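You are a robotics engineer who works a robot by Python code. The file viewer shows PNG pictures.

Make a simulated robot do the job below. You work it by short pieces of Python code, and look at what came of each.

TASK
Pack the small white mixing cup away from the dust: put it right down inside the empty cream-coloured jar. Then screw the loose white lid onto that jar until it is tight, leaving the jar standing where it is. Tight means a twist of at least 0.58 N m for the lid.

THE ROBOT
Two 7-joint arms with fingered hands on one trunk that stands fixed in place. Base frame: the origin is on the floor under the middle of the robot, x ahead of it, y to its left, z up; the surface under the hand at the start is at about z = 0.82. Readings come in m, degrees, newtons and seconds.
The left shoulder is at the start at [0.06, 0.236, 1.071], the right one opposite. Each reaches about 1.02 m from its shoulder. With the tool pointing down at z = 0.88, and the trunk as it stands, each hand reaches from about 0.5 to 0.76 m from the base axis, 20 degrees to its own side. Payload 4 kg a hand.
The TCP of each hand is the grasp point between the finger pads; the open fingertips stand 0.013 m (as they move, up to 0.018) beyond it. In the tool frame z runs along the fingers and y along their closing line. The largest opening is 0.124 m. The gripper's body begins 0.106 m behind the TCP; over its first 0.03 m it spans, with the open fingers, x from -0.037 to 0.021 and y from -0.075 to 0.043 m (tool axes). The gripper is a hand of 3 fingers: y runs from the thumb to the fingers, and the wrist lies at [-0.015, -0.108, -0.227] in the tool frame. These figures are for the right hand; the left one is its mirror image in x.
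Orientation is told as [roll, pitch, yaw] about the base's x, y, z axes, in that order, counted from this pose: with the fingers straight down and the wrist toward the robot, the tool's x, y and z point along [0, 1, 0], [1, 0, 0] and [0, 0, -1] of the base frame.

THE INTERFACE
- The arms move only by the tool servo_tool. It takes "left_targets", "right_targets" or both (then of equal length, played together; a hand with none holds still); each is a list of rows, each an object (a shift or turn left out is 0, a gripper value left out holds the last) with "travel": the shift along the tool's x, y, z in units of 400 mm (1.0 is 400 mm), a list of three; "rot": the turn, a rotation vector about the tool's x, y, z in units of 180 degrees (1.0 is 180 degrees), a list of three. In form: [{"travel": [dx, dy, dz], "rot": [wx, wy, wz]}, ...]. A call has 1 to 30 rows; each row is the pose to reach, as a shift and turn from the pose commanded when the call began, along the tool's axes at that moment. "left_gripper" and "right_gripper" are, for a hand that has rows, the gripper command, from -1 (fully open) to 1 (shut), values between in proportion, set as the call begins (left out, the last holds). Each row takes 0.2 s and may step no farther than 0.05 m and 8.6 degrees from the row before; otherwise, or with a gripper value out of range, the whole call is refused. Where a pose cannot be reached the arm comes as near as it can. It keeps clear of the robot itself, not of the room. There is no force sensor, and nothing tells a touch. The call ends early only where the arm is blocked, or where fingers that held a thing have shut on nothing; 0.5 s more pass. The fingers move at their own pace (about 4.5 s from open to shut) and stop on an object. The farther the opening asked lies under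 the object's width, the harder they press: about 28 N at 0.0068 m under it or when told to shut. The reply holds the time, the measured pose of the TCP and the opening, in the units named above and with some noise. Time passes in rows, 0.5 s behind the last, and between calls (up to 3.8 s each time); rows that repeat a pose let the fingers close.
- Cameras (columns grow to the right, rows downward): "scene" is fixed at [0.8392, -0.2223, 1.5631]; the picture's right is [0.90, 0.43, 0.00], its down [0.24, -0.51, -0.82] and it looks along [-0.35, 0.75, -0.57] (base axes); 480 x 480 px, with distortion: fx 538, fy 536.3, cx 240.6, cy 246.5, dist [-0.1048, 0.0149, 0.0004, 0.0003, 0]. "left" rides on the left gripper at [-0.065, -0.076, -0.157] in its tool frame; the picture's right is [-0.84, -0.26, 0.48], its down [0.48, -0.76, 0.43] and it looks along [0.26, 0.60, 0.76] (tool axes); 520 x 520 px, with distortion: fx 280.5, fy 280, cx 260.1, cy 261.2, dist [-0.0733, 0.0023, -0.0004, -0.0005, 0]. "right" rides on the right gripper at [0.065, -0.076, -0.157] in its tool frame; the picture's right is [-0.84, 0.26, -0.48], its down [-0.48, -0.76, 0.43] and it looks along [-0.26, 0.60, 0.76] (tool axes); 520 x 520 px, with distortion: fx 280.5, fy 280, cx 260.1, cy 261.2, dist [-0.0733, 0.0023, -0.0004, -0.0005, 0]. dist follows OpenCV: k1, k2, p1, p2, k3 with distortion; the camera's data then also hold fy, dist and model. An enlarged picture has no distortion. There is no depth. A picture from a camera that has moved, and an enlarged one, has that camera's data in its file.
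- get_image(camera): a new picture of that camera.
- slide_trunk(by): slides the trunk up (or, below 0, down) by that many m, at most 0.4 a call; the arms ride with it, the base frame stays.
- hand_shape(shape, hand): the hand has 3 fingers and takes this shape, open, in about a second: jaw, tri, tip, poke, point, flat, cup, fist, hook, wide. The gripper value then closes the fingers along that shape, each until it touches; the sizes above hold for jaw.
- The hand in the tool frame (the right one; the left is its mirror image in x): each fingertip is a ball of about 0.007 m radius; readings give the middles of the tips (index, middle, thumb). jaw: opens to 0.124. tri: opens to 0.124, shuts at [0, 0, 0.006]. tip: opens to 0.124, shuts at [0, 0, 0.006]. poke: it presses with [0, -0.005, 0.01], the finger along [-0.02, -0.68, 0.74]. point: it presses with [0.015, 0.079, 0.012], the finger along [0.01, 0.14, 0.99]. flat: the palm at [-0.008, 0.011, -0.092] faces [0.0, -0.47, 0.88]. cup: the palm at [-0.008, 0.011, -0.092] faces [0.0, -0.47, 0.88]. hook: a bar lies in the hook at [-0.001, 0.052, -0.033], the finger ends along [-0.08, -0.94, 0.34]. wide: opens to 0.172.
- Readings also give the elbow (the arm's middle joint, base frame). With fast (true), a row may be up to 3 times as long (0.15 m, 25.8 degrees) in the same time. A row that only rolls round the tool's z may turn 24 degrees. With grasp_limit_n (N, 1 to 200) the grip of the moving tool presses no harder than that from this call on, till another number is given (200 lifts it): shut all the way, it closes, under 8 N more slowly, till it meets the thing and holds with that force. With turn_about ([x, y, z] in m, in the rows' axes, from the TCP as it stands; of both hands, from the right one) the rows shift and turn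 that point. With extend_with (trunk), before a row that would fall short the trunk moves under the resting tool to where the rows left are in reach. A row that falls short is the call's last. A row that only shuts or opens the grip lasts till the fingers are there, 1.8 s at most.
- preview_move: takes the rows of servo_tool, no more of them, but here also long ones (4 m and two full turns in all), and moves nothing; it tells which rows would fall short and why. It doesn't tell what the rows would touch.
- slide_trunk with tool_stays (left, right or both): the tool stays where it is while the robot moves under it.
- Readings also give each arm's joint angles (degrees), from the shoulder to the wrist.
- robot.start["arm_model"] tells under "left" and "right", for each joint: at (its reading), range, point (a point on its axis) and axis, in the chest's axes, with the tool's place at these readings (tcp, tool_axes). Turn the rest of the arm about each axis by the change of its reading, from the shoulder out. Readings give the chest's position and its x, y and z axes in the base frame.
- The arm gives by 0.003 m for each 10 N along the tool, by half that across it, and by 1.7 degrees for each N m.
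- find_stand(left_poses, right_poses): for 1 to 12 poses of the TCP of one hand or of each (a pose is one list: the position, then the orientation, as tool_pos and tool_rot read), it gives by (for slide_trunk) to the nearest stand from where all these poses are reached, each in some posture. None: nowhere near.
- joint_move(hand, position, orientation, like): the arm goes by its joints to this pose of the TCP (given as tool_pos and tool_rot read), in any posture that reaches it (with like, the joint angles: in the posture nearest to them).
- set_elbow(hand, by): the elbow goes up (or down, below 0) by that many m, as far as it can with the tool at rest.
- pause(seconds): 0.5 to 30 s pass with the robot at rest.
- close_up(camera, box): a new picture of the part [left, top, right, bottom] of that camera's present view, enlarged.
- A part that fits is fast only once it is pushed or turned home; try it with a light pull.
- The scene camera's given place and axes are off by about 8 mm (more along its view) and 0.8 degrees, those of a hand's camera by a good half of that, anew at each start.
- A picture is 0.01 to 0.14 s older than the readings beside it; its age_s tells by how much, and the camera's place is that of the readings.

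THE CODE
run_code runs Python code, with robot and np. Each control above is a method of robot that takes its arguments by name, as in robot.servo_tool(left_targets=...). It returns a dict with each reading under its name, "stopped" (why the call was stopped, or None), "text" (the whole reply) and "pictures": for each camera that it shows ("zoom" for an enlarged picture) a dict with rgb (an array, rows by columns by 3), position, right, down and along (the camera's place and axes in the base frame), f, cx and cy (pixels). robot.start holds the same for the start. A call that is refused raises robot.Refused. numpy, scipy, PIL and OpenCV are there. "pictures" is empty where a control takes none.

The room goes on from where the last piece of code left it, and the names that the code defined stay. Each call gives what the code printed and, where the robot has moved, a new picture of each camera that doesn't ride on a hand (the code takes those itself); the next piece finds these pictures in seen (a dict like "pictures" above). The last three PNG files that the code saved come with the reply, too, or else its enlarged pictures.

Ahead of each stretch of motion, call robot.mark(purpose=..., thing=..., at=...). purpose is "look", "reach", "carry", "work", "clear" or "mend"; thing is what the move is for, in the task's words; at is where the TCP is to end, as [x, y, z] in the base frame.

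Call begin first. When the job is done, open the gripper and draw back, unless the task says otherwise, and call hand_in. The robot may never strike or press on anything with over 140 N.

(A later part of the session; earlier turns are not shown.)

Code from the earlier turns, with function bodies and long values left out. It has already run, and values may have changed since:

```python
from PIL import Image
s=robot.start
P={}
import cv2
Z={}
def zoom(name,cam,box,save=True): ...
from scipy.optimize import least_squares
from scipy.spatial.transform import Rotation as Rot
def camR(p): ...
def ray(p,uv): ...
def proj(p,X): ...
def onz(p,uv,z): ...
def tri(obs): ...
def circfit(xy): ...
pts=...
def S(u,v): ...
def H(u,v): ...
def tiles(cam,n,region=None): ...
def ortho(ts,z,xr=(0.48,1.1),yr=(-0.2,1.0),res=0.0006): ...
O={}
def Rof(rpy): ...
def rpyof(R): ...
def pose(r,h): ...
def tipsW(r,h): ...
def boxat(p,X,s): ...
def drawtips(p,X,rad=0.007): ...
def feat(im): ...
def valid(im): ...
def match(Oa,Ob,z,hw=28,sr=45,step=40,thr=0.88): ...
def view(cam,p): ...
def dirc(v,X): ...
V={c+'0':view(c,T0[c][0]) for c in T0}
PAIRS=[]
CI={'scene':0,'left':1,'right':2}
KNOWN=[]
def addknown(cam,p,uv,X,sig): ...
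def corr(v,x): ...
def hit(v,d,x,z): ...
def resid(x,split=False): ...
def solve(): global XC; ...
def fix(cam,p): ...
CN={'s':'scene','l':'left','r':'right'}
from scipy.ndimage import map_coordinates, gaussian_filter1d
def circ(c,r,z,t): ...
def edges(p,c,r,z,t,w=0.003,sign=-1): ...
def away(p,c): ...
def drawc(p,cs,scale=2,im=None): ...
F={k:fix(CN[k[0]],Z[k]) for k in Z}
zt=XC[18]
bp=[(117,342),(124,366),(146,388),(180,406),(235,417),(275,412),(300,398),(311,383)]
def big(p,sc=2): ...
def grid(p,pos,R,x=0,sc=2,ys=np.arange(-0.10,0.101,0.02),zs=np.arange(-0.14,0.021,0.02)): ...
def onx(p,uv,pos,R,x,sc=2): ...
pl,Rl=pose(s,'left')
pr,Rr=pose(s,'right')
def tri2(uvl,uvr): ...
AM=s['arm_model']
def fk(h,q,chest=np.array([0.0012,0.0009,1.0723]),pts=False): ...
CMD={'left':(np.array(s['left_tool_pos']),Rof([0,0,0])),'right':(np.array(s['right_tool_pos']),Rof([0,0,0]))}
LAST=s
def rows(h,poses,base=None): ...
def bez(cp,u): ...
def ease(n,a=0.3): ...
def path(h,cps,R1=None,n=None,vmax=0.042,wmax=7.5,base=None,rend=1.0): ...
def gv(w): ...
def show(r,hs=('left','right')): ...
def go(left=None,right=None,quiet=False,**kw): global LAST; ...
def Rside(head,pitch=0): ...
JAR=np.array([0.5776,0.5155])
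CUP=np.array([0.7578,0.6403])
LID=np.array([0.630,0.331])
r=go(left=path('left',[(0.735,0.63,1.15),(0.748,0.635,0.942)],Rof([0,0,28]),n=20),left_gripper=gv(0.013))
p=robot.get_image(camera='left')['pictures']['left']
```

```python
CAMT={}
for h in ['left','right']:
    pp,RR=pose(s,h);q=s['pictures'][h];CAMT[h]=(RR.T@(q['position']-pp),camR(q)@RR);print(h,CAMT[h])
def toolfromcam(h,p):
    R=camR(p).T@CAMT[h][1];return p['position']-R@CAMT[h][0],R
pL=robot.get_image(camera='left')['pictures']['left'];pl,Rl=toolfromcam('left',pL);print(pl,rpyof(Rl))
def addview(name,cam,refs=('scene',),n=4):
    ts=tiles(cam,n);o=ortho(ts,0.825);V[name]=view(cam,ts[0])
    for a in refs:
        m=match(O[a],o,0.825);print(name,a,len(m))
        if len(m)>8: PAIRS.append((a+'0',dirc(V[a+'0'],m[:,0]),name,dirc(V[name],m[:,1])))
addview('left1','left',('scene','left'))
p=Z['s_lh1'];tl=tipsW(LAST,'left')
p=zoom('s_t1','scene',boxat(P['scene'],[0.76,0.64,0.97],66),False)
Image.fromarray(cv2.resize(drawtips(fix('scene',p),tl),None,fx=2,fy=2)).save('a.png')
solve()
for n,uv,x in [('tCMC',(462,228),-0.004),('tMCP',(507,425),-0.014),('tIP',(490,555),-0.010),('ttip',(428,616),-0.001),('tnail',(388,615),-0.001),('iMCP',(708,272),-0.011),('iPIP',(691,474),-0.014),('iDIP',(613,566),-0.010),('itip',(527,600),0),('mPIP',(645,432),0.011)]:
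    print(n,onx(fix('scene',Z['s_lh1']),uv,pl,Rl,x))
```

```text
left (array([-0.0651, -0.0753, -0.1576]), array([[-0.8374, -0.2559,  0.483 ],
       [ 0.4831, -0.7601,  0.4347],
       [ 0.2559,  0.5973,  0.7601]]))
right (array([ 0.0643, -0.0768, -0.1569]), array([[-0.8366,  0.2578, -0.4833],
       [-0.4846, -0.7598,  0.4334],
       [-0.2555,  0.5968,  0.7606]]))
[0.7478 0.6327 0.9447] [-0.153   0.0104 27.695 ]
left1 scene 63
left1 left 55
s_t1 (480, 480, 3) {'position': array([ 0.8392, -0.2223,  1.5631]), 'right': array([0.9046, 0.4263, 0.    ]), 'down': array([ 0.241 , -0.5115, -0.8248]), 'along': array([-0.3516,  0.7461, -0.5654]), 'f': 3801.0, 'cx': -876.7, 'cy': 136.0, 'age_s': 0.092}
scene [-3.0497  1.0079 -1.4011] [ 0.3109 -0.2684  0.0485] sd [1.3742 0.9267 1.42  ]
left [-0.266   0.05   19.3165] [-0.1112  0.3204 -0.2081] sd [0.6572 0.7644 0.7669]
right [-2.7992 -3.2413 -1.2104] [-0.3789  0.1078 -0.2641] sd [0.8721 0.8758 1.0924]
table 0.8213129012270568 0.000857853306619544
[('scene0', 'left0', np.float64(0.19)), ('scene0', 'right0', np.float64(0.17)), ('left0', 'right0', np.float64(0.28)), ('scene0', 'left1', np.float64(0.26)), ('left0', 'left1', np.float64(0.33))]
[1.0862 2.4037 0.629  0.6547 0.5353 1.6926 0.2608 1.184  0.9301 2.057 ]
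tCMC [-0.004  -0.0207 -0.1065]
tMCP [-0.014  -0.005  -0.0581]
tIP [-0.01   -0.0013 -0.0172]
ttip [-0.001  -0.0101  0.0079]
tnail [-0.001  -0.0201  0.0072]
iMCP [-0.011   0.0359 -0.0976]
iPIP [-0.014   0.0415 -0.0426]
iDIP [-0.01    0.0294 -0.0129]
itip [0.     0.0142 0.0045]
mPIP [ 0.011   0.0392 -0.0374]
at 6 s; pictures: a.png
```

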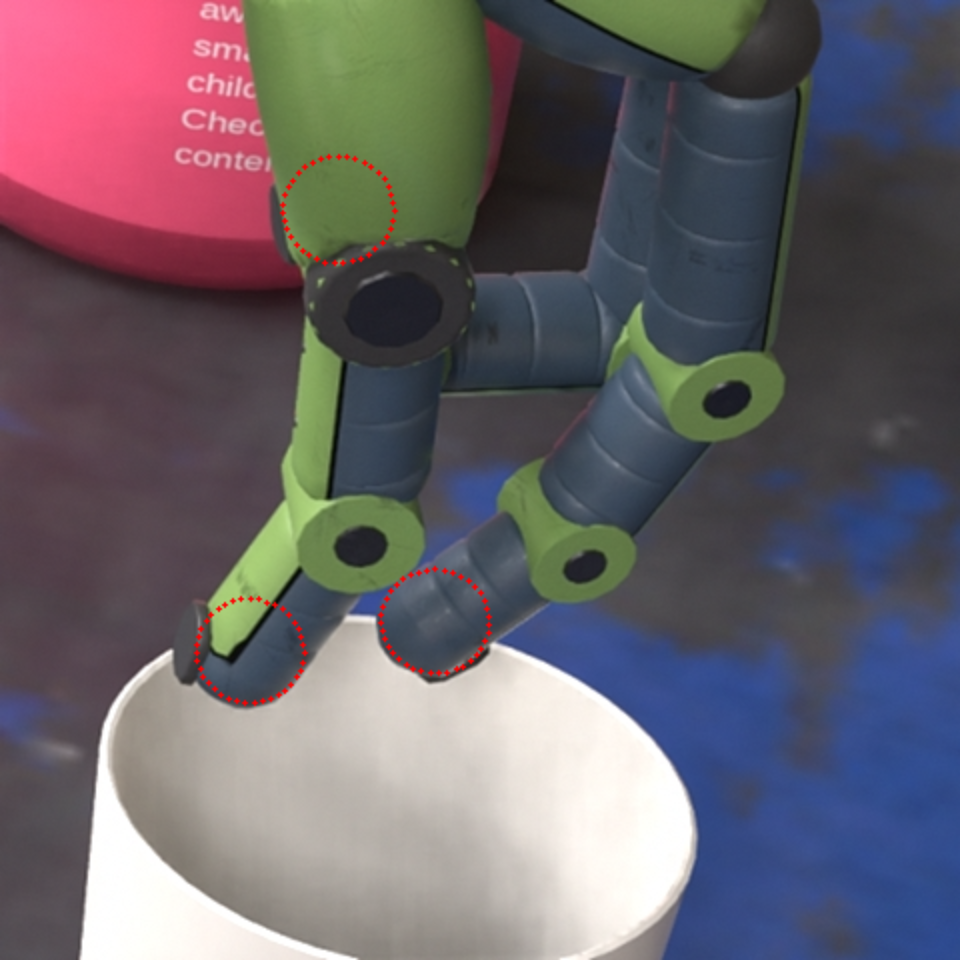

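```python
def corrv(name,x):
    v=V[name];o,R=corr(v,x)
    if v[0]=='scene': return o,R
    k=19+6*HV.index(name)
    return o+x[k:k+3],R@Rot.from_rotvec(x[k+3:k+6]).as_matrix()
def hitv(name,d,x):
    o,R=corrv(name,x);w=d@R;return o+w*((x[18]-o[2])/w[:,2])[:,None]
def resid(x,split=False):
    r=[]
    for c,k in CI.items():
        f=1 if c=='scene' else 0.6
        r.append(x[6*k:6*k+6]/(f*np.array([.006,.006,.018,.012,.012,.012])))
    r.append([(x[18]-0.82)/0.01])
    r.append((x[19:].reshape(-1,6)/np.array([.0006]*3+[.0016]*3)).ravel())
    pr=[]
    for a,da,b,db in PAIRS:
        e=(hitv(a,da,x)-hitv(b,db,x))[:,:2];pr.append(e)
        r.append(e.ravel()/0.0006*min(1,np.sqrt(60/len(e))))
    kr=[]
    for v,d,X,sig in KNOWN:
        o,R=corr(v,x);w=d@R;e=(X-o)-w*((X-o)@w);kr.append(e);r.append(e/sig)
    if split: return pr,kr
    return np.concatenate(r)
def solve():
    global XC,HV,zt
    HV=[n for n in V if V[n][0]!='scene']
    x0=np.zeros(19+6*len(HV));x0[18]=0.822
    o=least_squares(resid,x0,loss='soft_l1',f_scale=1.5,x_scale=0.01);XC=o.x;zt=XC[18]
    sd=np.sqrt(np.diag(np.linalg.inv(o.jac.T@o.jac)))
    for c,k in CI.items(): print(c,XC[6*k:6*k+3]*1000,np.degrees(XC[6*k+3:6*k+6]),'sd',sd[6*k:6*k+3]*1000)
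    print('table',XC[18],sd[18])
    pr,kr=resid(XC,True)
    print([(a,b,round(float(1000*np.median(np.linalg.norm(e,axis=1))),2)) for (a,_,b,_),e in zip(PAIRS,pr)])
    print((np.linalg.norm(kr,axis=1)*1000).round(1))
def U(u,v,sc=2): return ((u+.5)/sc-.5,(v+.5)/sc-.5)
addknown('scene',Z['s_t1'],U(247,653),tl[2],0.001)
addknown('scene',Z['s_t1'],U(431,624),tl[0],0.001)
solve()
def refit():
    global F,CUP,JAR,LID,ZC,ZJ,ZL
    F={k:fix(CN[k[0]],Z[k]) for k in Z}
    p=F['s_cup'];cb=circfit(onz(p,bp,zt));a=away(p,cb);e=edges(p,cb,cb[2],zt,a+np.pi+np.linspace(-1.3,1.3,40),0.002);cb=circfit(onz(p,e,zt));CUP=np.array(cb[:2])
    c=circfit(onz(p,pts['s_cup'],0.911));e=edges(p,c,c[2],0.911,a+np.linspace(-1.5,1.5,50),0.002)
    zs=np.linspace(0.9,0.92,201);ZC=zs[np.argmin([np.linalg.norm(np.array(circfit(onz(p,e,z))[:2])-CUP) for z in zs])];print('cup',np.array(cb),ZC,np.array(circfit(onz(p,e,ZC))))
    out=[]
    for ks,z0 in [(['s_jar','l_jar'],0.949),(['s_lid','l_lid','r_lid'],0.834)]:
        E={}
        for k in ks:
            p=F[k];c=circfit(onz(p,pts[k],z0));E[k]=edges(p,c,c[2],z0,away(p,c)+np.linspace(-1.2,1.2,50),0.003) if 'jar' in k else np.array(pts[k])
        f=lambda x:np.concatenate([np.linalg.norm(onz(F[k],E[k],x[2])[:,:2]-x[:2],axis=1)-x[3] for k in ks])
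        x=least_squares(f,[c[0],c[1],z0,c[2]]).x;print(ks[0],x);out.append(x)
    JAR=out[0][:2];ZJ=out[0][2];LID=out[1][:2];ZL=out[1][2]
refit()
for i in range(3):
    q=robot.get_image(camera='left')['pictures']['left'];print(q['position'])
p=fix('left',zoom('l_cup','left',[222,258,372,408],False))
Image.fromarray(drawc(p,[(CUP,0.040,ZC),(CUP,0.0385,ZC),(CUP,0.034,zt)])).save('a.png')
```

```text
scene [-1.4403  1.2195 -0.7701] [ 0.2859 -0.0894  0.0928] sd [1.4451 0.7404 1.3819]
left [-0.5654  0.0999 18.2771] [ 0.0634  0.2415 -0.112 ] sd [0.6635 0.7201 0.8166]
right [-1.7463 -3.7324 -1.8504] [-0.3503  0.1701 -0.1071] sd [0.8872 0.7847 1.054 ]
table 0.8218993327418291 0.0008696295496652383
[('scene0', 'left0', 0.15), ('scene0', 'right0', 0.16), ('left0', 'right0', 0.25), ('scene0', 'left1', 0.27), ('left0', 'left1', 0.23)]
[0.2 0.9 0.5 0.5 0.1 1.6 1.  0.5 0.1 1.4 0.5 0.5]
cup [0.7586 0.6401 0.0339 0.0001] 0.9116000000000001 [0.7585 0.6401 0.0398 0.0001]
s_jar [0.5776 0.5163 0.9491 0.0476]
s_lid [0.6298 0.3307 0.834  0.05  ]
[0.7112 0.5405 1.1024]
[0.7112 0.5405 1.1024]
[0.7112 0.5405 1.1024]
l_cup (520, 520, 3) {'position': array([0.7112, 0.5405, 1.1024]), 'right': array([ 0.1631, -0.8616, -0.4808]), 'down': array([-0.897 ,  0.0734, -0.4359]), 'along': array([ 0.4108,  0.5023, -0.7609]), 'f': 937.6, 'cx': 131.2, 'cy': 10.6, 'age_s': 0.043}
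at 6 s; pictures: a.png
```

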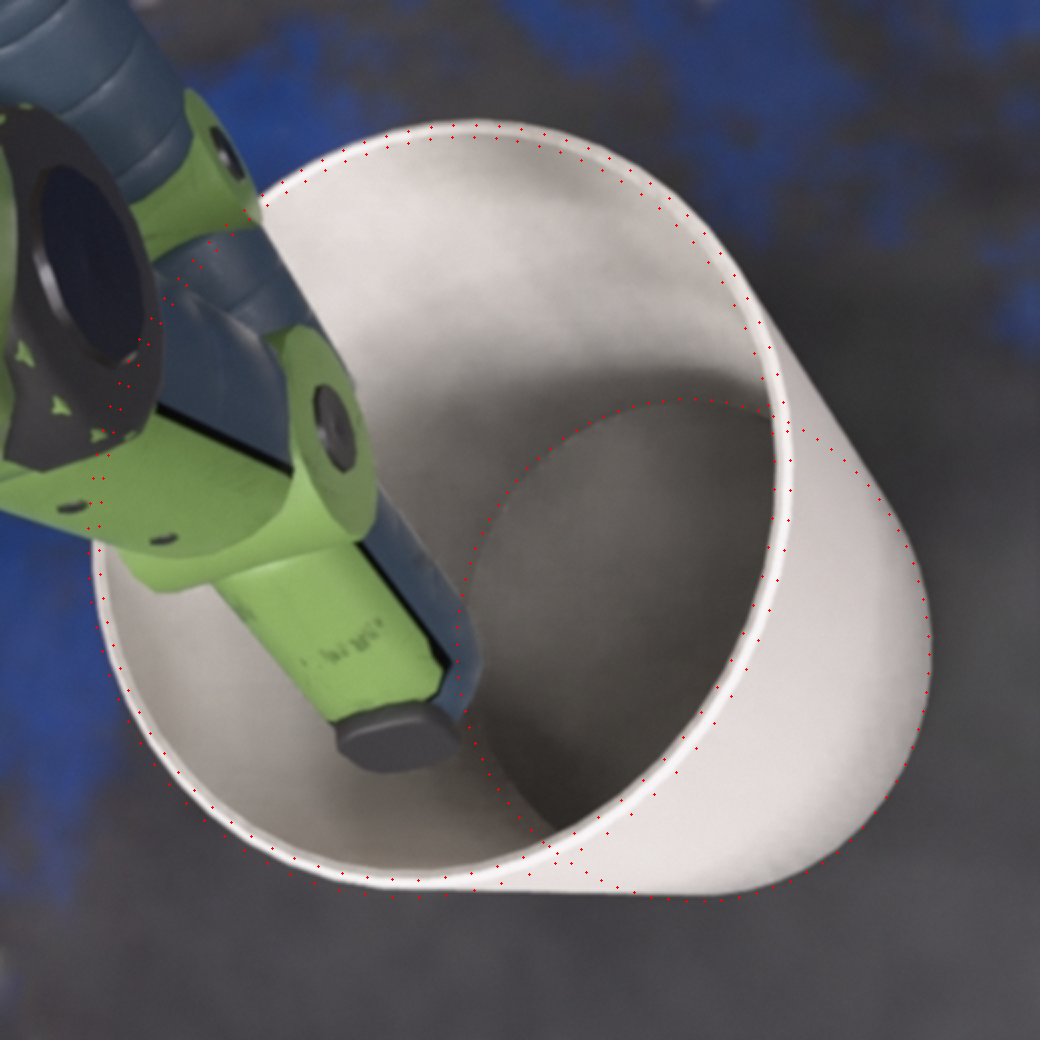

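```python
def chain(P0):
    P0=np.array(P0);d=np.diff(P0,axis=0);return P0[0],np.linalg.norm(d,axis=1),np.arctan2(d[:,0],d[:,1])
TH=[chain([(-0.024,-0.108),(-0.006,-0.058),(-0.003,-0.017),(-0.012,0.008)]),chain([(-0.026,-0.108),(-0.043,-0.062),(-0.059,-0.024),(-0.069,0.002)])]
IX=[chain([(0.035,-0.098),(0.0405,-0.0426),(0.0285,-0.013),(0.013,0.005)]),chain([(0.035,-0.098),(0.064,-0.049),(0.070,-0.018),(0.069,0.005)])]
def interp(C,w):
    u=(w-0.011)/0.113;b,L,A=[a*(1-u)+c*u for a,c in zip(*C)]
    return np.vstack([b,b+np.cumsum(np.c_[L*np.sin(A),L*np.cos(A)],0)])
def plot(w,th,depth):
    im=np.full((620,520,3),255,np.uint8);k=3200
    c,sn=np.cos(np.radians(th)),np.sin(np.radians(th));T=lambda p:np.array([p[0]*c+p[1]*sn,-p[0]*sn+p[1]*c])
    px=lambda p:(int(270+p[0]*k),int(400+p[1]*k))
    t=[T(p) for p in interp(TH,w)];ix=[T(p) for p in interp(IX,w)];m=[T(p) for p in [(0.039,-0.098),(0.039,-0.037),(0.004,-0.037),(-0.0076,-0.0567)]]
    for P_,rs,col in [(m,[.0075]*3,(200,200,200)),(t,[.014,.008,.0075],(100,180,80)),(ix,[.008,.0073,.007],(80,110,160))]:
        for a,b,r_ in zip(P_,P_[1:],rs): cv2.line(im,px(a),px(b),col,int(2*r_*k))
    nail=t[3][0]-0.0095;yl=nail-(t[3][1]+depth)*0.066
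    dip=ix[2][0]+0.0075;yr=dip+(ix[2][1]+depth)*0.066
    yc=(yl+yr)/2
    for sg in(-1,1):
        cv2.line(im,px((yc+sg*.0383,-depth)),px((yc+sg*.0325,-depth+.088)),(255,0,0),2)
        cv2.line(im,px((yc+sg*.046,-depth-.034)),px((yc+sg*.046,-depth+.09)),(0,0,0),2)
    cv2.putText(im,f'w{w} tilt{th} d{depth} span{(yr-yl)*1000:.1f} yc{yc*1000:.1f}',(5,15),0,0.5,(0,0,0))
    return im
Image.fromarray(np.vstack([np.hstack([plot(0.038,16,0.036),plot(0.038,16,0.044),plot(0.024,16,0.040)]),np.hstack([plot(0.034,12,0.044),plot(0.032,8,0.026),plot(0.028,0,0.02)])])).save('a.png')
```

```text
at 6 s; pictures: a.png
```

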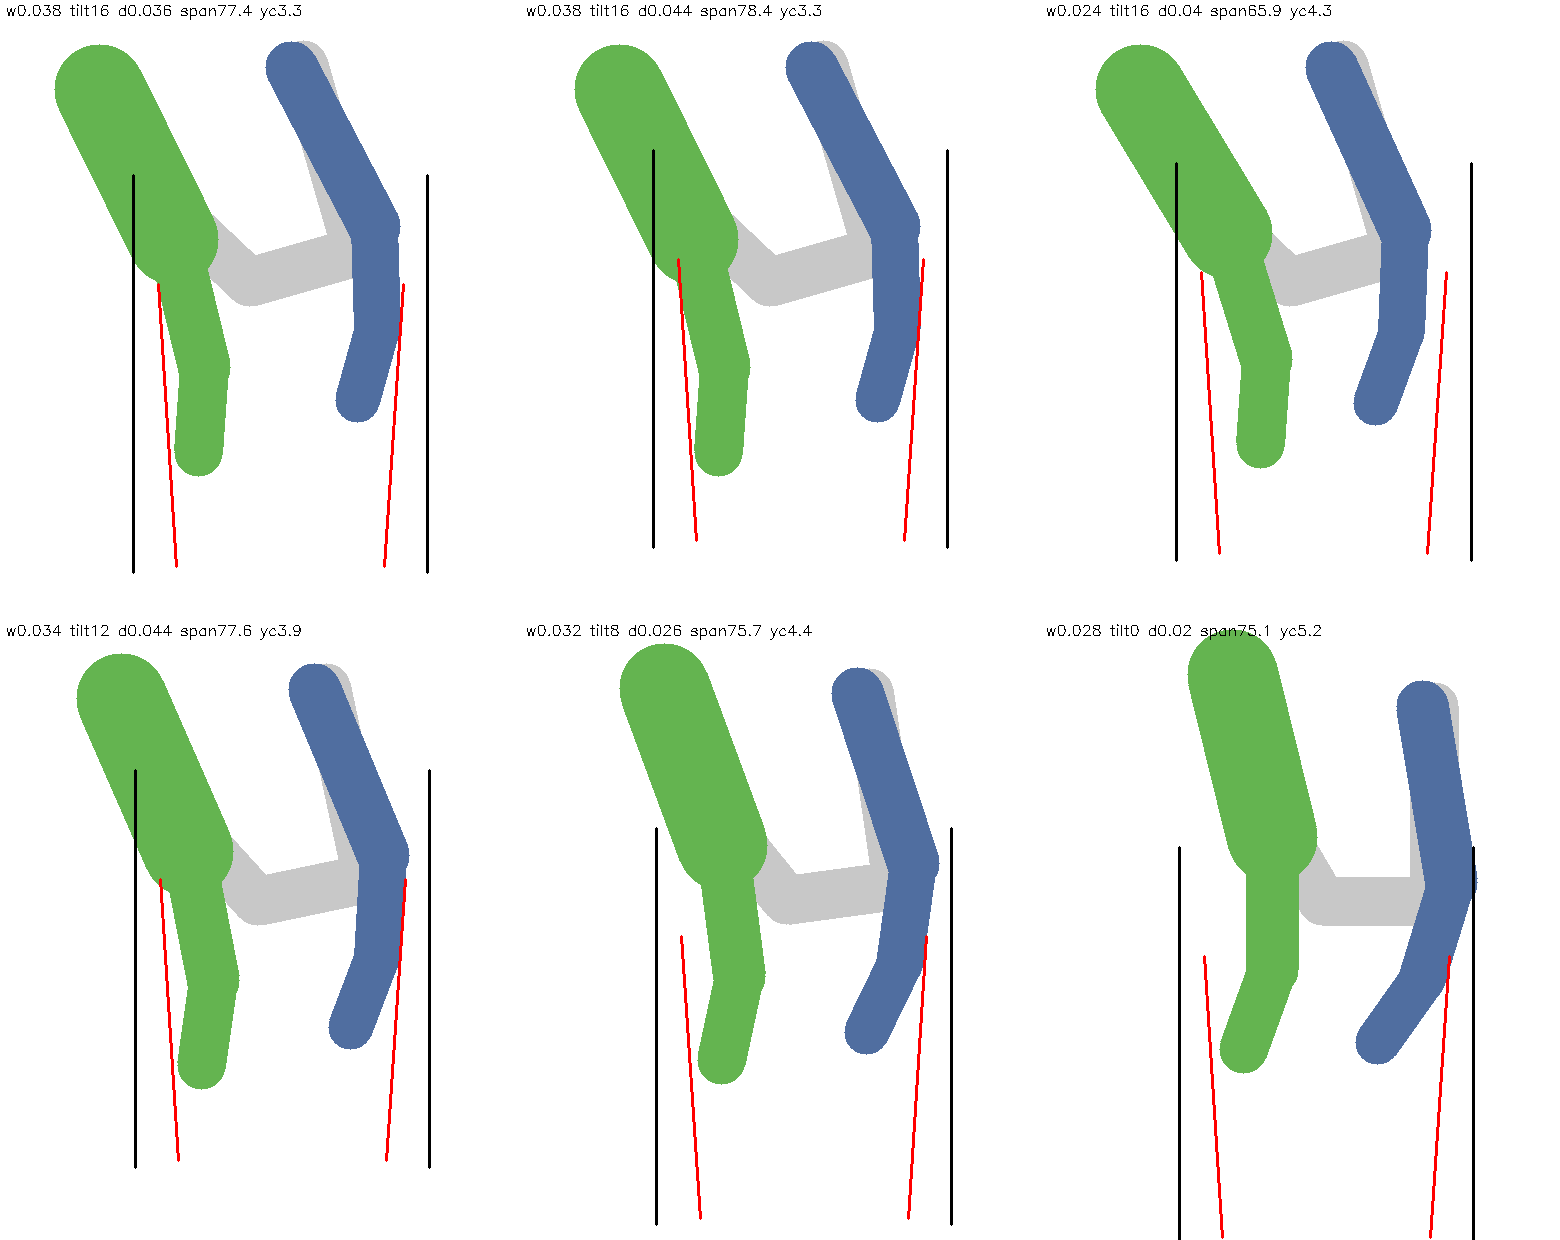

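```python
def dirv(a): a=np.radians(a);return np.array([np.cos(a),np.sin(a),0])
pg=np.r_[CUP,ZC-0.035]-0.0035*dirv(28)+0.002*dirv(118);print(pg)
robot.mark(purpose='reach',thing='small white mixing cup',at=[float(a) for a in pg])
r=go(left=path('left',[pg+[0,0,0.04],pg],Rof([0,-16,28]),n=8,rend=0.6),left_gripper=gv(0.028),grasp_limit_n=10)
def lookcup(tag,c=None):
    c=np.r_[CUP,ZC] if c is None else c
    p=fix('scene',robot.close_up(camera='scene',box=boxat(P['scene'],c,100))['pictures']['zoom']);F['s'+tag]=p
    Image.fromarray(drawc(p,[(c,0.0398,c[2]),(c,0.034,c[2]-0.0897)])).save('a.png')
    p=robot.get_image(camera='left')['pictures']['left']
    p=fix('left',robot.close_up(camera='left',box=boxat(fix('left',p),c-[0,0,0.02],240))['pictures']['zoom']);F['l'+tag]=p
    Image.fromarray(drawc(p,[(c,0.0398,c[2]),(c,0.034,c[2]-0.0897)])).save('b.png')
lookcup('c2')
```

```text
[0.7545 0.6403 0.8766]
t 8.2 stopped None chest z 1.0708
left [0.753  0.6404 0.8786] [-0.2, -15.8, 28.2] err mm [-1.522   0.1411  2.    ] deg [-0.26  0.09  0.15] w 0.0207
   tips [[0.0001, 0.0213, 0.0054], [0.0084, -0.0077, -0.0565], [-0.0022, -0.0161, 0.0076]] q [17.9, 42.1, -20.1, 81.0, -13.9, -5.0, 8.7] elbow [0.3328, 0.4223, 1.2899]
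at 11 s; pictures: scene, a.png, b.png
```

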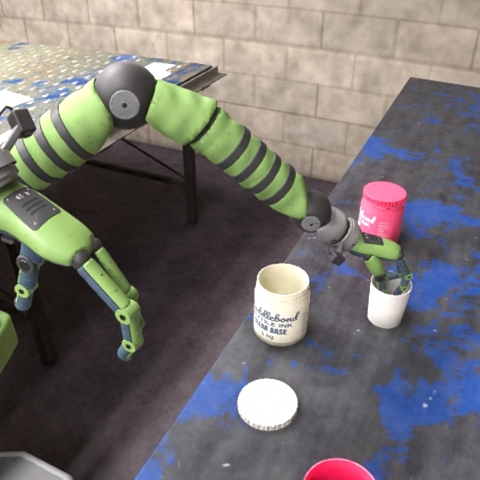

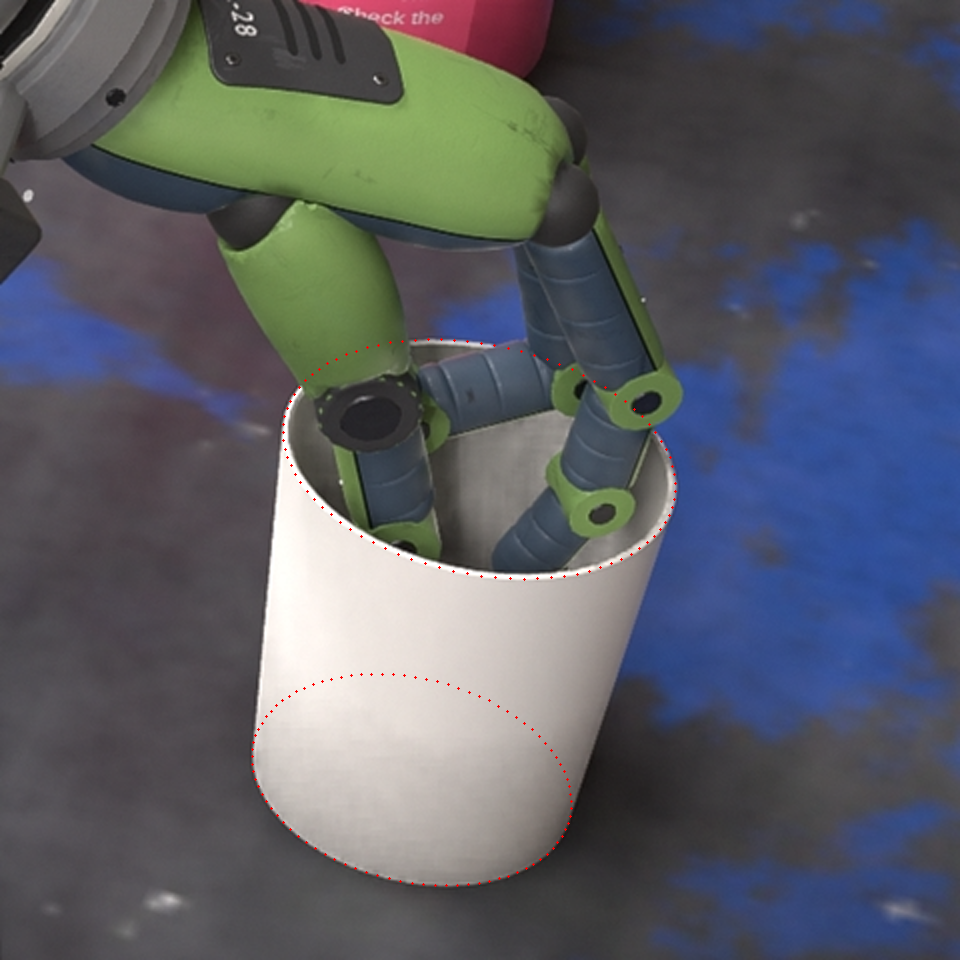

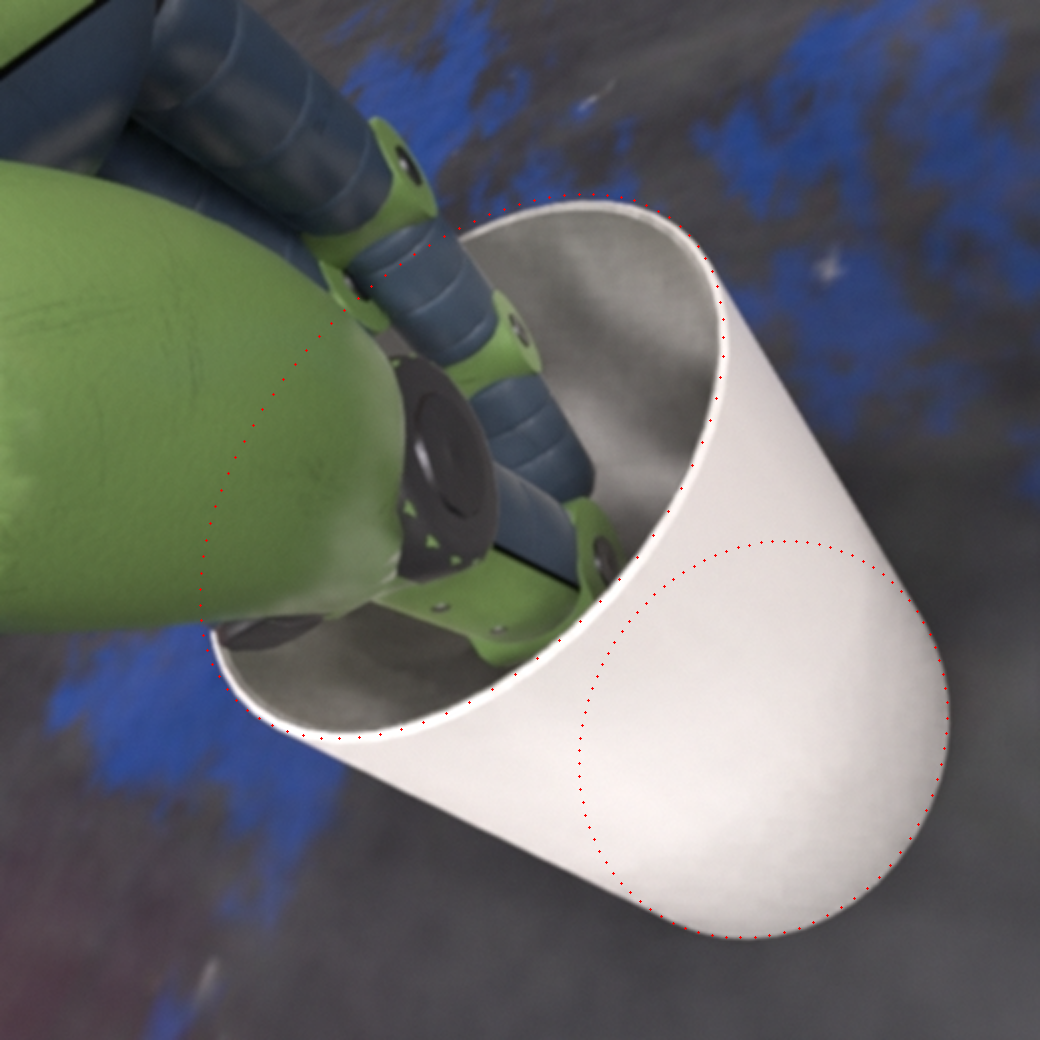

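```python
pL=robot.get_image(camera='left')['pictures']['left'];pl,Rl=toolfromcam('left',pL);print(pl,rpyof(Rl))
Rc=Rof([0,0,28]);oc=np.r_[CUP,ZC]
for n,a,b in [('tMCP',(372,415),(444,452)),('iPIP',(646,403),(406,165)),('iDIP',(602,513),(518,330)),('tIP',(400,553),(604,560))]:
    X,res=tri([(F['sc2'],U(*a)),(F['lc2'],U(*b))]);print(n,'tool',(X-pl)@Rl,'cup',(X-oc)@Rc,np.round(res,4))
```

```text
[0.7537 0.6385 0.8779] [ -0.2783 -15.6682  28.0742]
tMCP tool [-0.0159 -0.0087 -0.0608] cup [-0.0147 -0.0298 -0.0226] [0.0006 0.0006]
iPIP tool [-0.0104  0.0471 -0.042 ] cup [-0.0094  0.0289 -0.0195] [0.0004 0.0004]
iDIP tool [-0.0072  0.036  -0.0124] cup [-0.0063  0.0263  0.012 ] [0.0005 0.0005]
tIP tool [-0.0125 -0.0069 -0.0199] cup [-0.0116 -0.0171  0.0163] [0.0002 0.0002]
at 13 s; pictures: none, as the robot has not moved
```

```python
r=go(left=[CMD['left']],left_gripper=gv(0.044))
lookcup('c3')
```

```text
t 20.1 stopped None chest z 1.0708
left [0.7546 0.6411 0.88  ] [-0.2, -15.9, 28.1] err mm [0.078  0.8411 3.4   ] deg [-0.22 -0.    0.05] w 0.0347
   tips [[0.0, 0.0255, 0.0046], [0.0084, -0.0075, -0.0563], [-0.0007, -0.0227, 0.0081]] q [17.9, 42.0, -20.1, 81.1, -14.0, -5.2, 8.7] elbow [0.3328, 0.4223, 1.2899]
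at 22 s; pictures: scene, a.png, b.png
```

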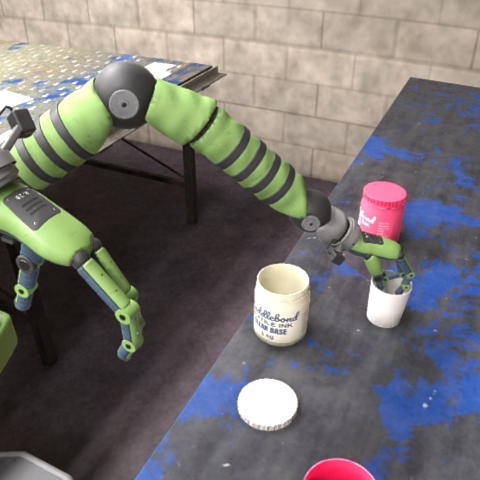

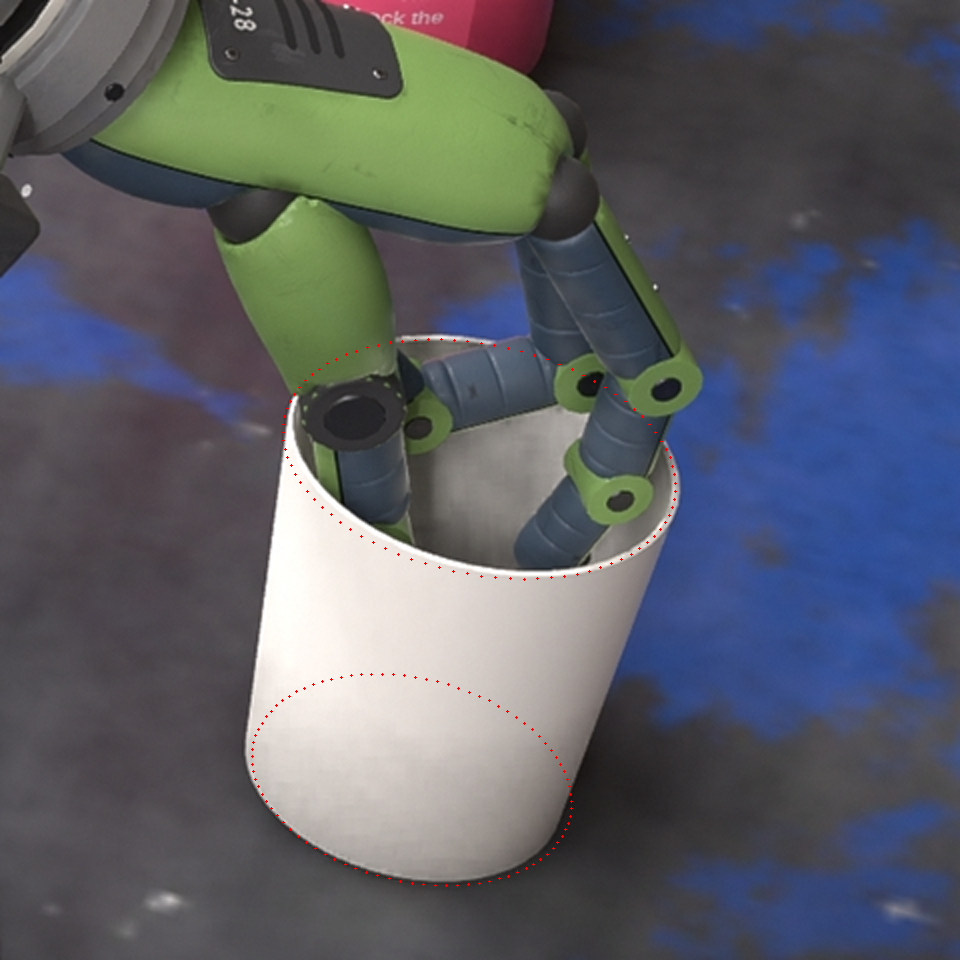

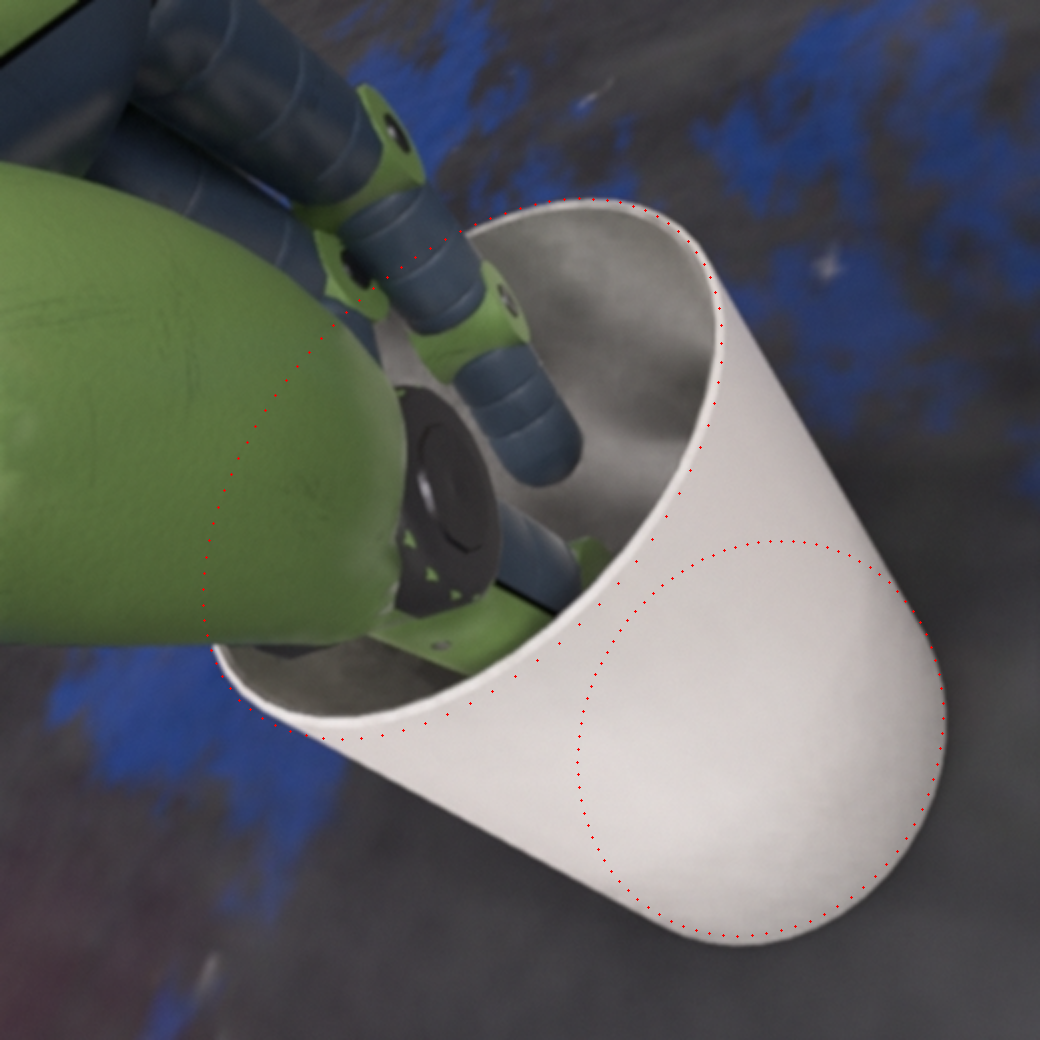

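```python
robot.mark(purpose='carry',thing='small white mixing cup',at=[0.574,0.516,0.882])
r=go(left=[CMD['left']]+path('left',[CMD['left'][0]+[0,0,0.018]],n=4),left_gripper=gv(0.049))
lookcup('c4',np.r_[CUP,ZC+0.018])
```

```text
t 29.3 stopped None chest z 1.0708
left [0.7531 0.6398 0.8952] [-0.2, -15.7, 28.1] err mm [-1.422  -0.4589  0.6   ] deg [-0.31  0.17  0.05] w 0.0371
   tips [[-0.0005, 0.0236, 0.0051], [0.0087, -0.0082, -0.0569], [-0.0006, -0.0243, 0.0077]] q [17.4, 40.6, -20.0, 81.0, -14.1, -3.3, 8.5] elbow [0.3265, 0.4243, 1.2974]
at 32 s; pictures: scene, a.png, b.png
```

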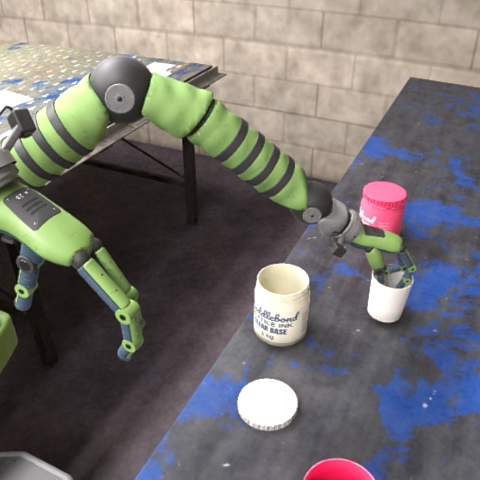

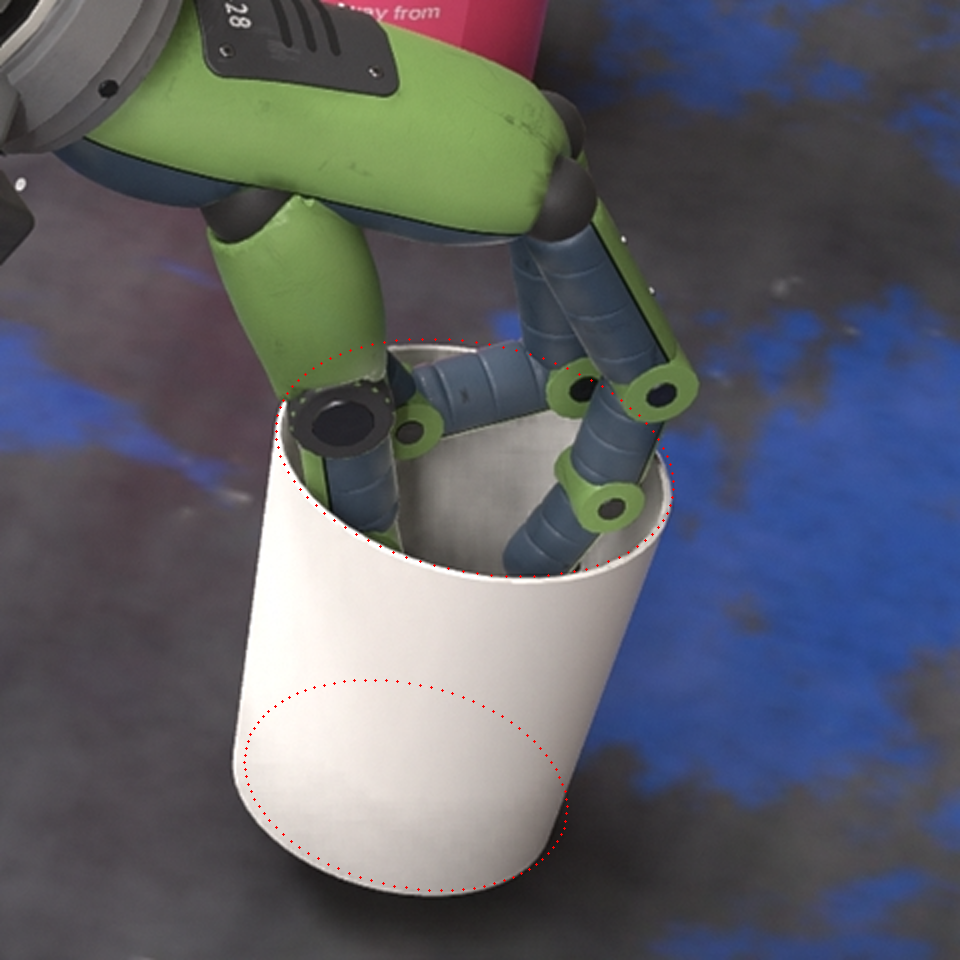

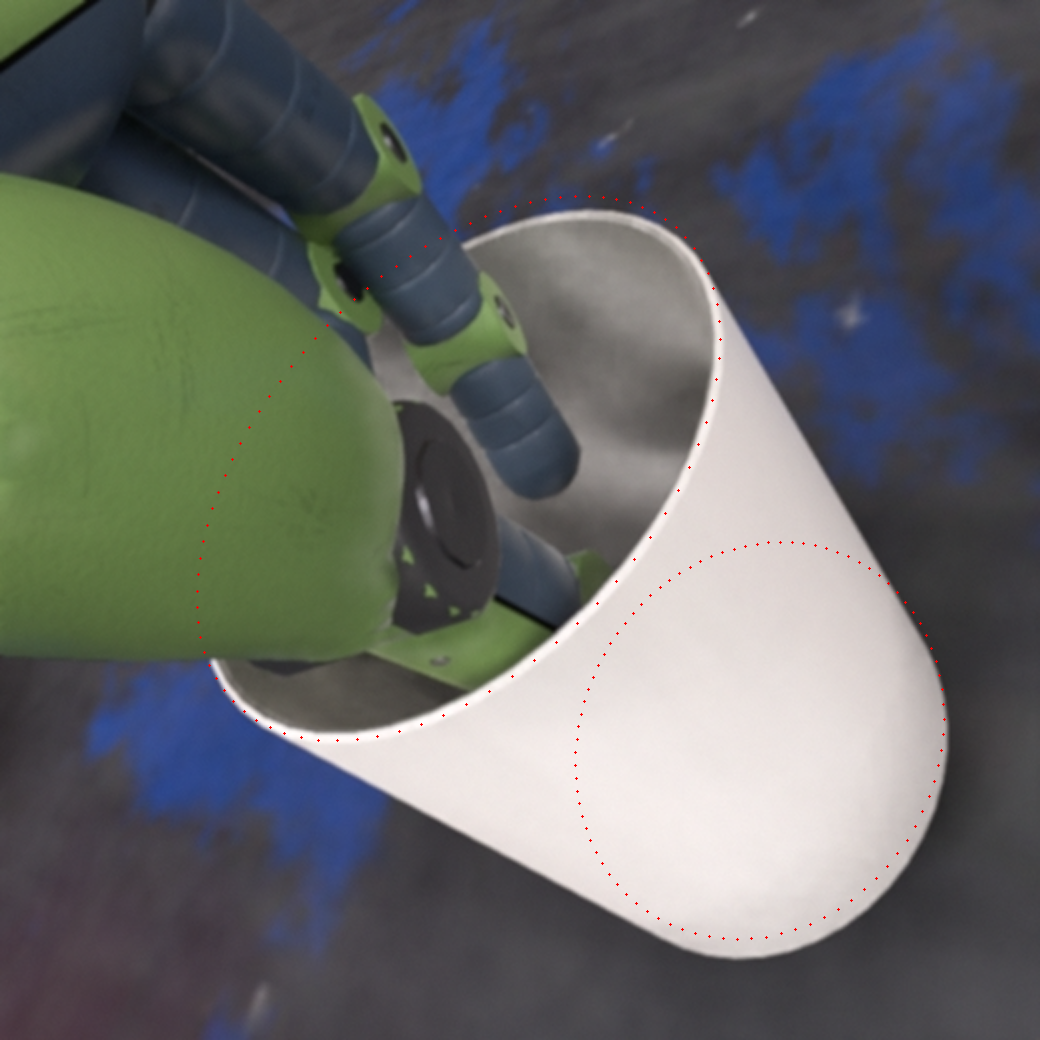

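```python
def cup_pts(c,ax,p,n=40):
    # outline samples (3D point, 3D tangent) of the cup as seen by camera p; c = rim centre, ax = up axis
    e1=np.cross(ax,p['position']-c);e1/=np.linalg.norm(e1);e2=np.cross(e1,ax) # e2 towards the camera
    out=[]
    for t in np.linspace(-1.25,1.25,n):
        u=-np.cos(t)*e2+np.sin(t)*e1;out.append((c+0.0398*u,np.cross(ax,u),u))
        u=np.cos(t*0.9)*e2+np.sin(t*0.9)*e1;out.append((c-0.0897*ax+0.0339*u,np.cross(ax,u),u))
    apex=c-ax*0.0398/(0.0059/0.0897);d=p['position']-apex
    t=np.arccos((0.0059/0.0897)*(d@ax)/(d@e2))
    for sg in(-1,1):
        u=np.cos(t)*e2+sg*np.sin(t)*e1;a=c+0.0398*u;b=c-0.0897*ax+0.0339*u
        for f in np.linspace(0.05,0.95,n//2): out.append((a*(1-f)+b*f,b-a,u))
    return [np.array(x) for x in zip(*out)]
def fitcup(ps,c,ax=np.array([0,0,1.]),w0=14):
    x=np.r_[c,ax[:2]]
    A=lambda x:np.r_[x[3:5],np.sqrt(1-x[3]**2-x[4]**2)]
    for w in [w0,7,4]:
        D=[]
        for p in ps:
            X,Tn,Un=cup_pts(x[:3],A(x),p);uv=proj(p,X);t=proj(p,X+1e-4*Tn)-uv;n=np.c_[t[:,1],-t[:,0]];n/=np.linalg.norm(n,axis=1)[:,None]
            n*=np.sign(((proj(p,X+1e-4*Un)-uv)*n).sum(1))[:,None]
            g=p['rgb'].astype(float).min(2);ss=np.linspace(-w,w,8*w+1)
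            Q=uv[:,None]+ss[None,:,None]*n[:,None];v=map_coordinates(g,[Q[...,1],Q[...,0]],order=1,mode='nearest');d=-gaussian_filter1d(v,3,axis=1,order=1)
            k=d.argmax(1);ok=d.max(1)>5;D.append((Q[np.arange(len(k)),k],n,ok))
        f=lambda x:np.concatenate([(((proj(p,cup_pts(x[:3],A(x),p)[0])-q)*n).sum(1))[ok] for p,(q,n,ok) in zip(ps,D)])
        o=least_squares(f,x,loss='cauchy',f_scale=0.7,x_scale=0.001);x=o.x
    return x[:3],A(x),np.median(abs(o.fun)),len(o.fun)
lookcup('c5',np.r_[CUP,ZC+0.018])
for tag in ['c2','c4','c5']:
    c0=np.r_[CUP,ZC+(0 if tag=='c2' else 0.017)]
    for ks in ['s','l','sl']:
        c,ax,e,n=fitcup([F[k+tag] for k in ks],c0);print(tag,ks,c,np.degrees(ax[:2]),round(e,2),n)
print(np.abs(F['lc4']['rgb'].astype(float)-F['lc5']['rgb']).mean())
import os
os.remove('a.png');os.remove('b.png')
```

```text
c2 s [0.7587 0.6387 0.9127] [ 0.0052 -0.0651] 0.02 92
c2 l [0.7585 0.64   0.9103] [-0.1437 -0.1438] 0.02 90
c2 sl [0.7585 0.6401 0.9116] [0.0711 0.2726] 0.25 184
code21:17: RuntimeWarning: invalid value encountered in sqrt
  A=lambda x:np.r_[x[3:5],np.sqrt(1-x[3]**2-x[4]**2)]
c4 s [0.7587 0.6386 0.9292] [1.5449 0.5634] 0.03 90
c4 l [0.7583 0.6405 0.9278] [1.4349 0.4232] 0.03 90
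c4 sl [0.7584 0.6405 0.9275] [1.4525 0.4171] 0.25 180
c5 s [0.7589 0.6384 0.9292] [1.9915 0.5947] 0.02 90
c5 l [0.7584 0.64   0.9275] [2.4713 0.5957] 0.02 91
c5 sl [0.7588 0.6405 0.9273] [2.7246 0.8788] 0.44 183
5.290341469428008
at 35 s; pictures: 116_zoom.png, 118_zoom.png
```

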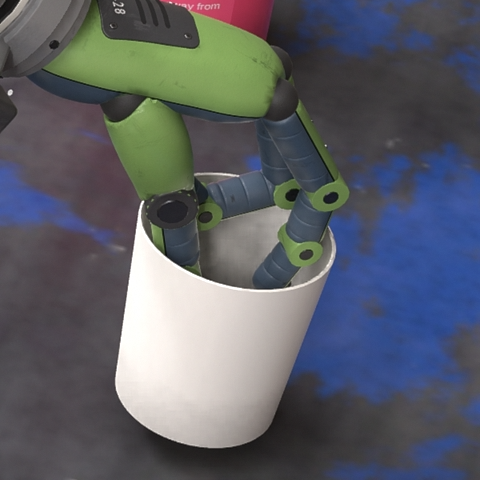

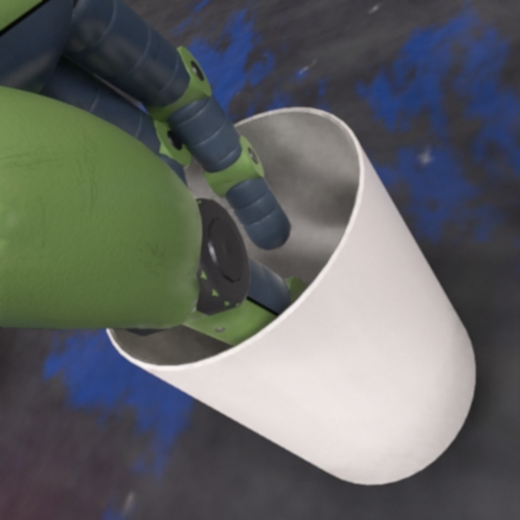

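```python
BOXL=boxat(fix('left',pL),np.r_[CUP,ZC-0.02],240)
def cupinhand(c0,ax0):
    q=robot.close_up(camera='left',box=BOXL)['pictures']['zoom'];pl,Rl=toolfromcam('left',q)
    c,ax,e,n=fitcup([fix('left',q)],pl+Rl@c0,Rl@ax0)
    print('world',c,np.degrees(ax[:2]),'tool',(c-pl)@Rl,np.degrees((ax@Rl)[:2]),round(e,2),n,'tcp',pl)
    return (c-pl)@Rl,ax@Rl
c0=(np.array([0.7584,0.64,0.9275])-CMD['left'][0])@CMD['left'][1];a0=np.array([0.043,0.01,0.999])@CMD['left'][1]
for i in range(2): c0,a0=cupinhand(c0,a0)
```

```text
world [0.7583 0.6404 0.9274] [2.483  0.3923] tool [-0.0011  0.013  -0.0284] [-0.9302 17.8208] 0.01 91 tcp [0.7536 0.639  0.8966]
world [0.7583 0.6402 0.9273] [2.4809 0.4122] tool [-0.0012  0.013  -0.0284] [-0.9109 17.8268] 0.02 90 tcp [0.7536 0.639  0.8965]
at 38 s; pictures: 119_zoom.png, 120_zoom.png
```

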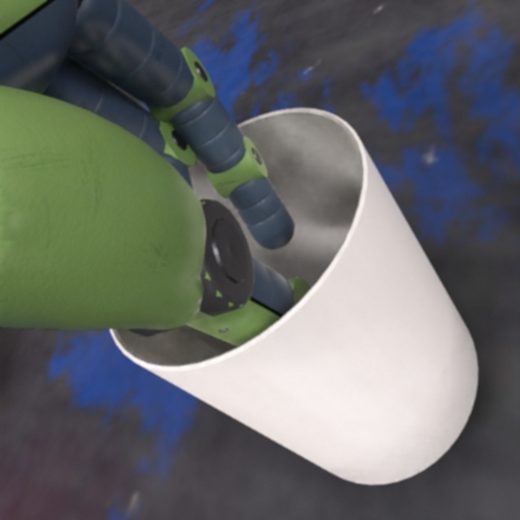

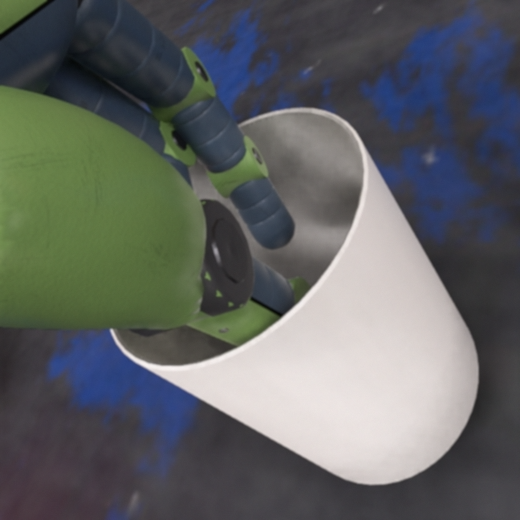

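```python
pl4,Rl4=np.array([0.7536,0.6392,0.8965]),Rof([-0.2,-15.7,28.1])
THEN=np.array([onx(F['sc4'],uv,pl4,Rl4,-0.003) for uv in [(207,233),(215,265),(228,300),(250,345),(268,380),(282,400)]]);print(THEN)
def upright(R,a):
    w=R@a;v=np.cross(w,[0,0,1]);return Rot.from_rotvec(v/np.linalg.norm(v)*np.arcsin(np.linalg.norm(v))).as_matrix()@R
BIAS=np.array([-0.0008,-0.0005,0.0018]);RB=Rot.from_rotvec(np.radians([-0.25,0.1,0.05])).as_matrix()
Ru=upright(Rof([0,-18,28]),a0);print(rpyof(Ru))
pa=np.r_[JAR,ZJ+0.0897+0.006]-Ru@c0-BIAS;p0=CMD['left'][0]
pa_rows=path('left',[np.r_[p0[:2],1.05],np.r_[pa[:2],1.085],pa],RB.T@Ru,vmax=0.028)
for p_,R_ in pa_rows:
    b=p_+R_@(c0-0.0897*a0);print(round(np.linalg.norm(b[:2]-JAR),3),round(b[2]-ZJ,3),end=' | ')
    assert np.linalg.norm(b[:2]-JAR)>0.11 or b[2]-ZJ>0.003
r=go(left=pa_rows)
lookcup('c6',np.r_[JAR,ZJ+0.0957])
c0,a0=cupinhand(c0,a0)
p=fix('scene',zoom('s_j2','scene',[225,215,345,335],False));Image.fromarray(drawc(p,[(JAR,0.0476,ZJ),(JAR,0.034,ZJ+0.006)])).save('a.png')
Image.fromarray(drawc(F['lc6'],[(JAR,0.0476,ZJ),(JAR,0.034,ZJ+0.006)])).save('b.png')
```

```text
[[-0.003  -0.0318 -0.1042]
 [-0.003  -0.0313 -0.0959]
 [-0.003  -0.03   -0.0864]
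 [-0.003  -0.0273 -0.0738]
 [-0.003  -0.0249 -0.0638]
 [-0.003  -0.0229 -0.0578]]
[ -0.9585 -18.1277  28.2972]
0.217 -0.111 | 0.217 -0.102 | 0.215 -0.085 | 0.209 -0.062 | 0.197 -0.038 | 0.181 -0.016 | 0.161 0.003 | 0.139 0.018 | 0.114 0.03 | 0.088 0.037 | 0.061 0.041 | 0.034 0.038 | 0.013 0.029 | 0.003 0.015 | 0.001 0.006 | 0.001 0.004 | t 44.0 stopped None chest z 1.0712
left [0.5739 0.5146 1.0133] [-0.6, -18.0, 28.2] err mm [-1.1127 -1.1844  1.3769] deg [-0.01  0.37  0.06] w 0.0367
   tips [[-0.0007, 0.0237, 0.0058], [0.0087, -0.0082, -0.0569], [-0.0012, -0.0251, 0.0082]] q [-45.7, 16.3, -78.4, 124.2, -8.5, -13.2, 6.2] elbow [0.1685, 0.3098, 1.4471]
world [0.5781 0.5148 1.0453] [ 0.0008 -0.3277] tool [-0.0011  0.0124 -0.0281] [-0.9121 17.6541] 0.02 88 tcp [0.575  0.514  1.0147]
s_j2 (480, 480, 3) {'position': array([ 0.8392, -0.2223,  1.5631]), 'right': array([0.9046, 0.4263, 0.    ]), 'down': array([ 0.241 , -0.5115, -0.8248]), 'along': array([-0.3516,  0.7461, -0.5654]), 'f': 2132.0, 'cx': 62.6, 'cy': 125.7, 'age_s': 0.068}
at 48 s; pictures: scene, a.png, b.png
```

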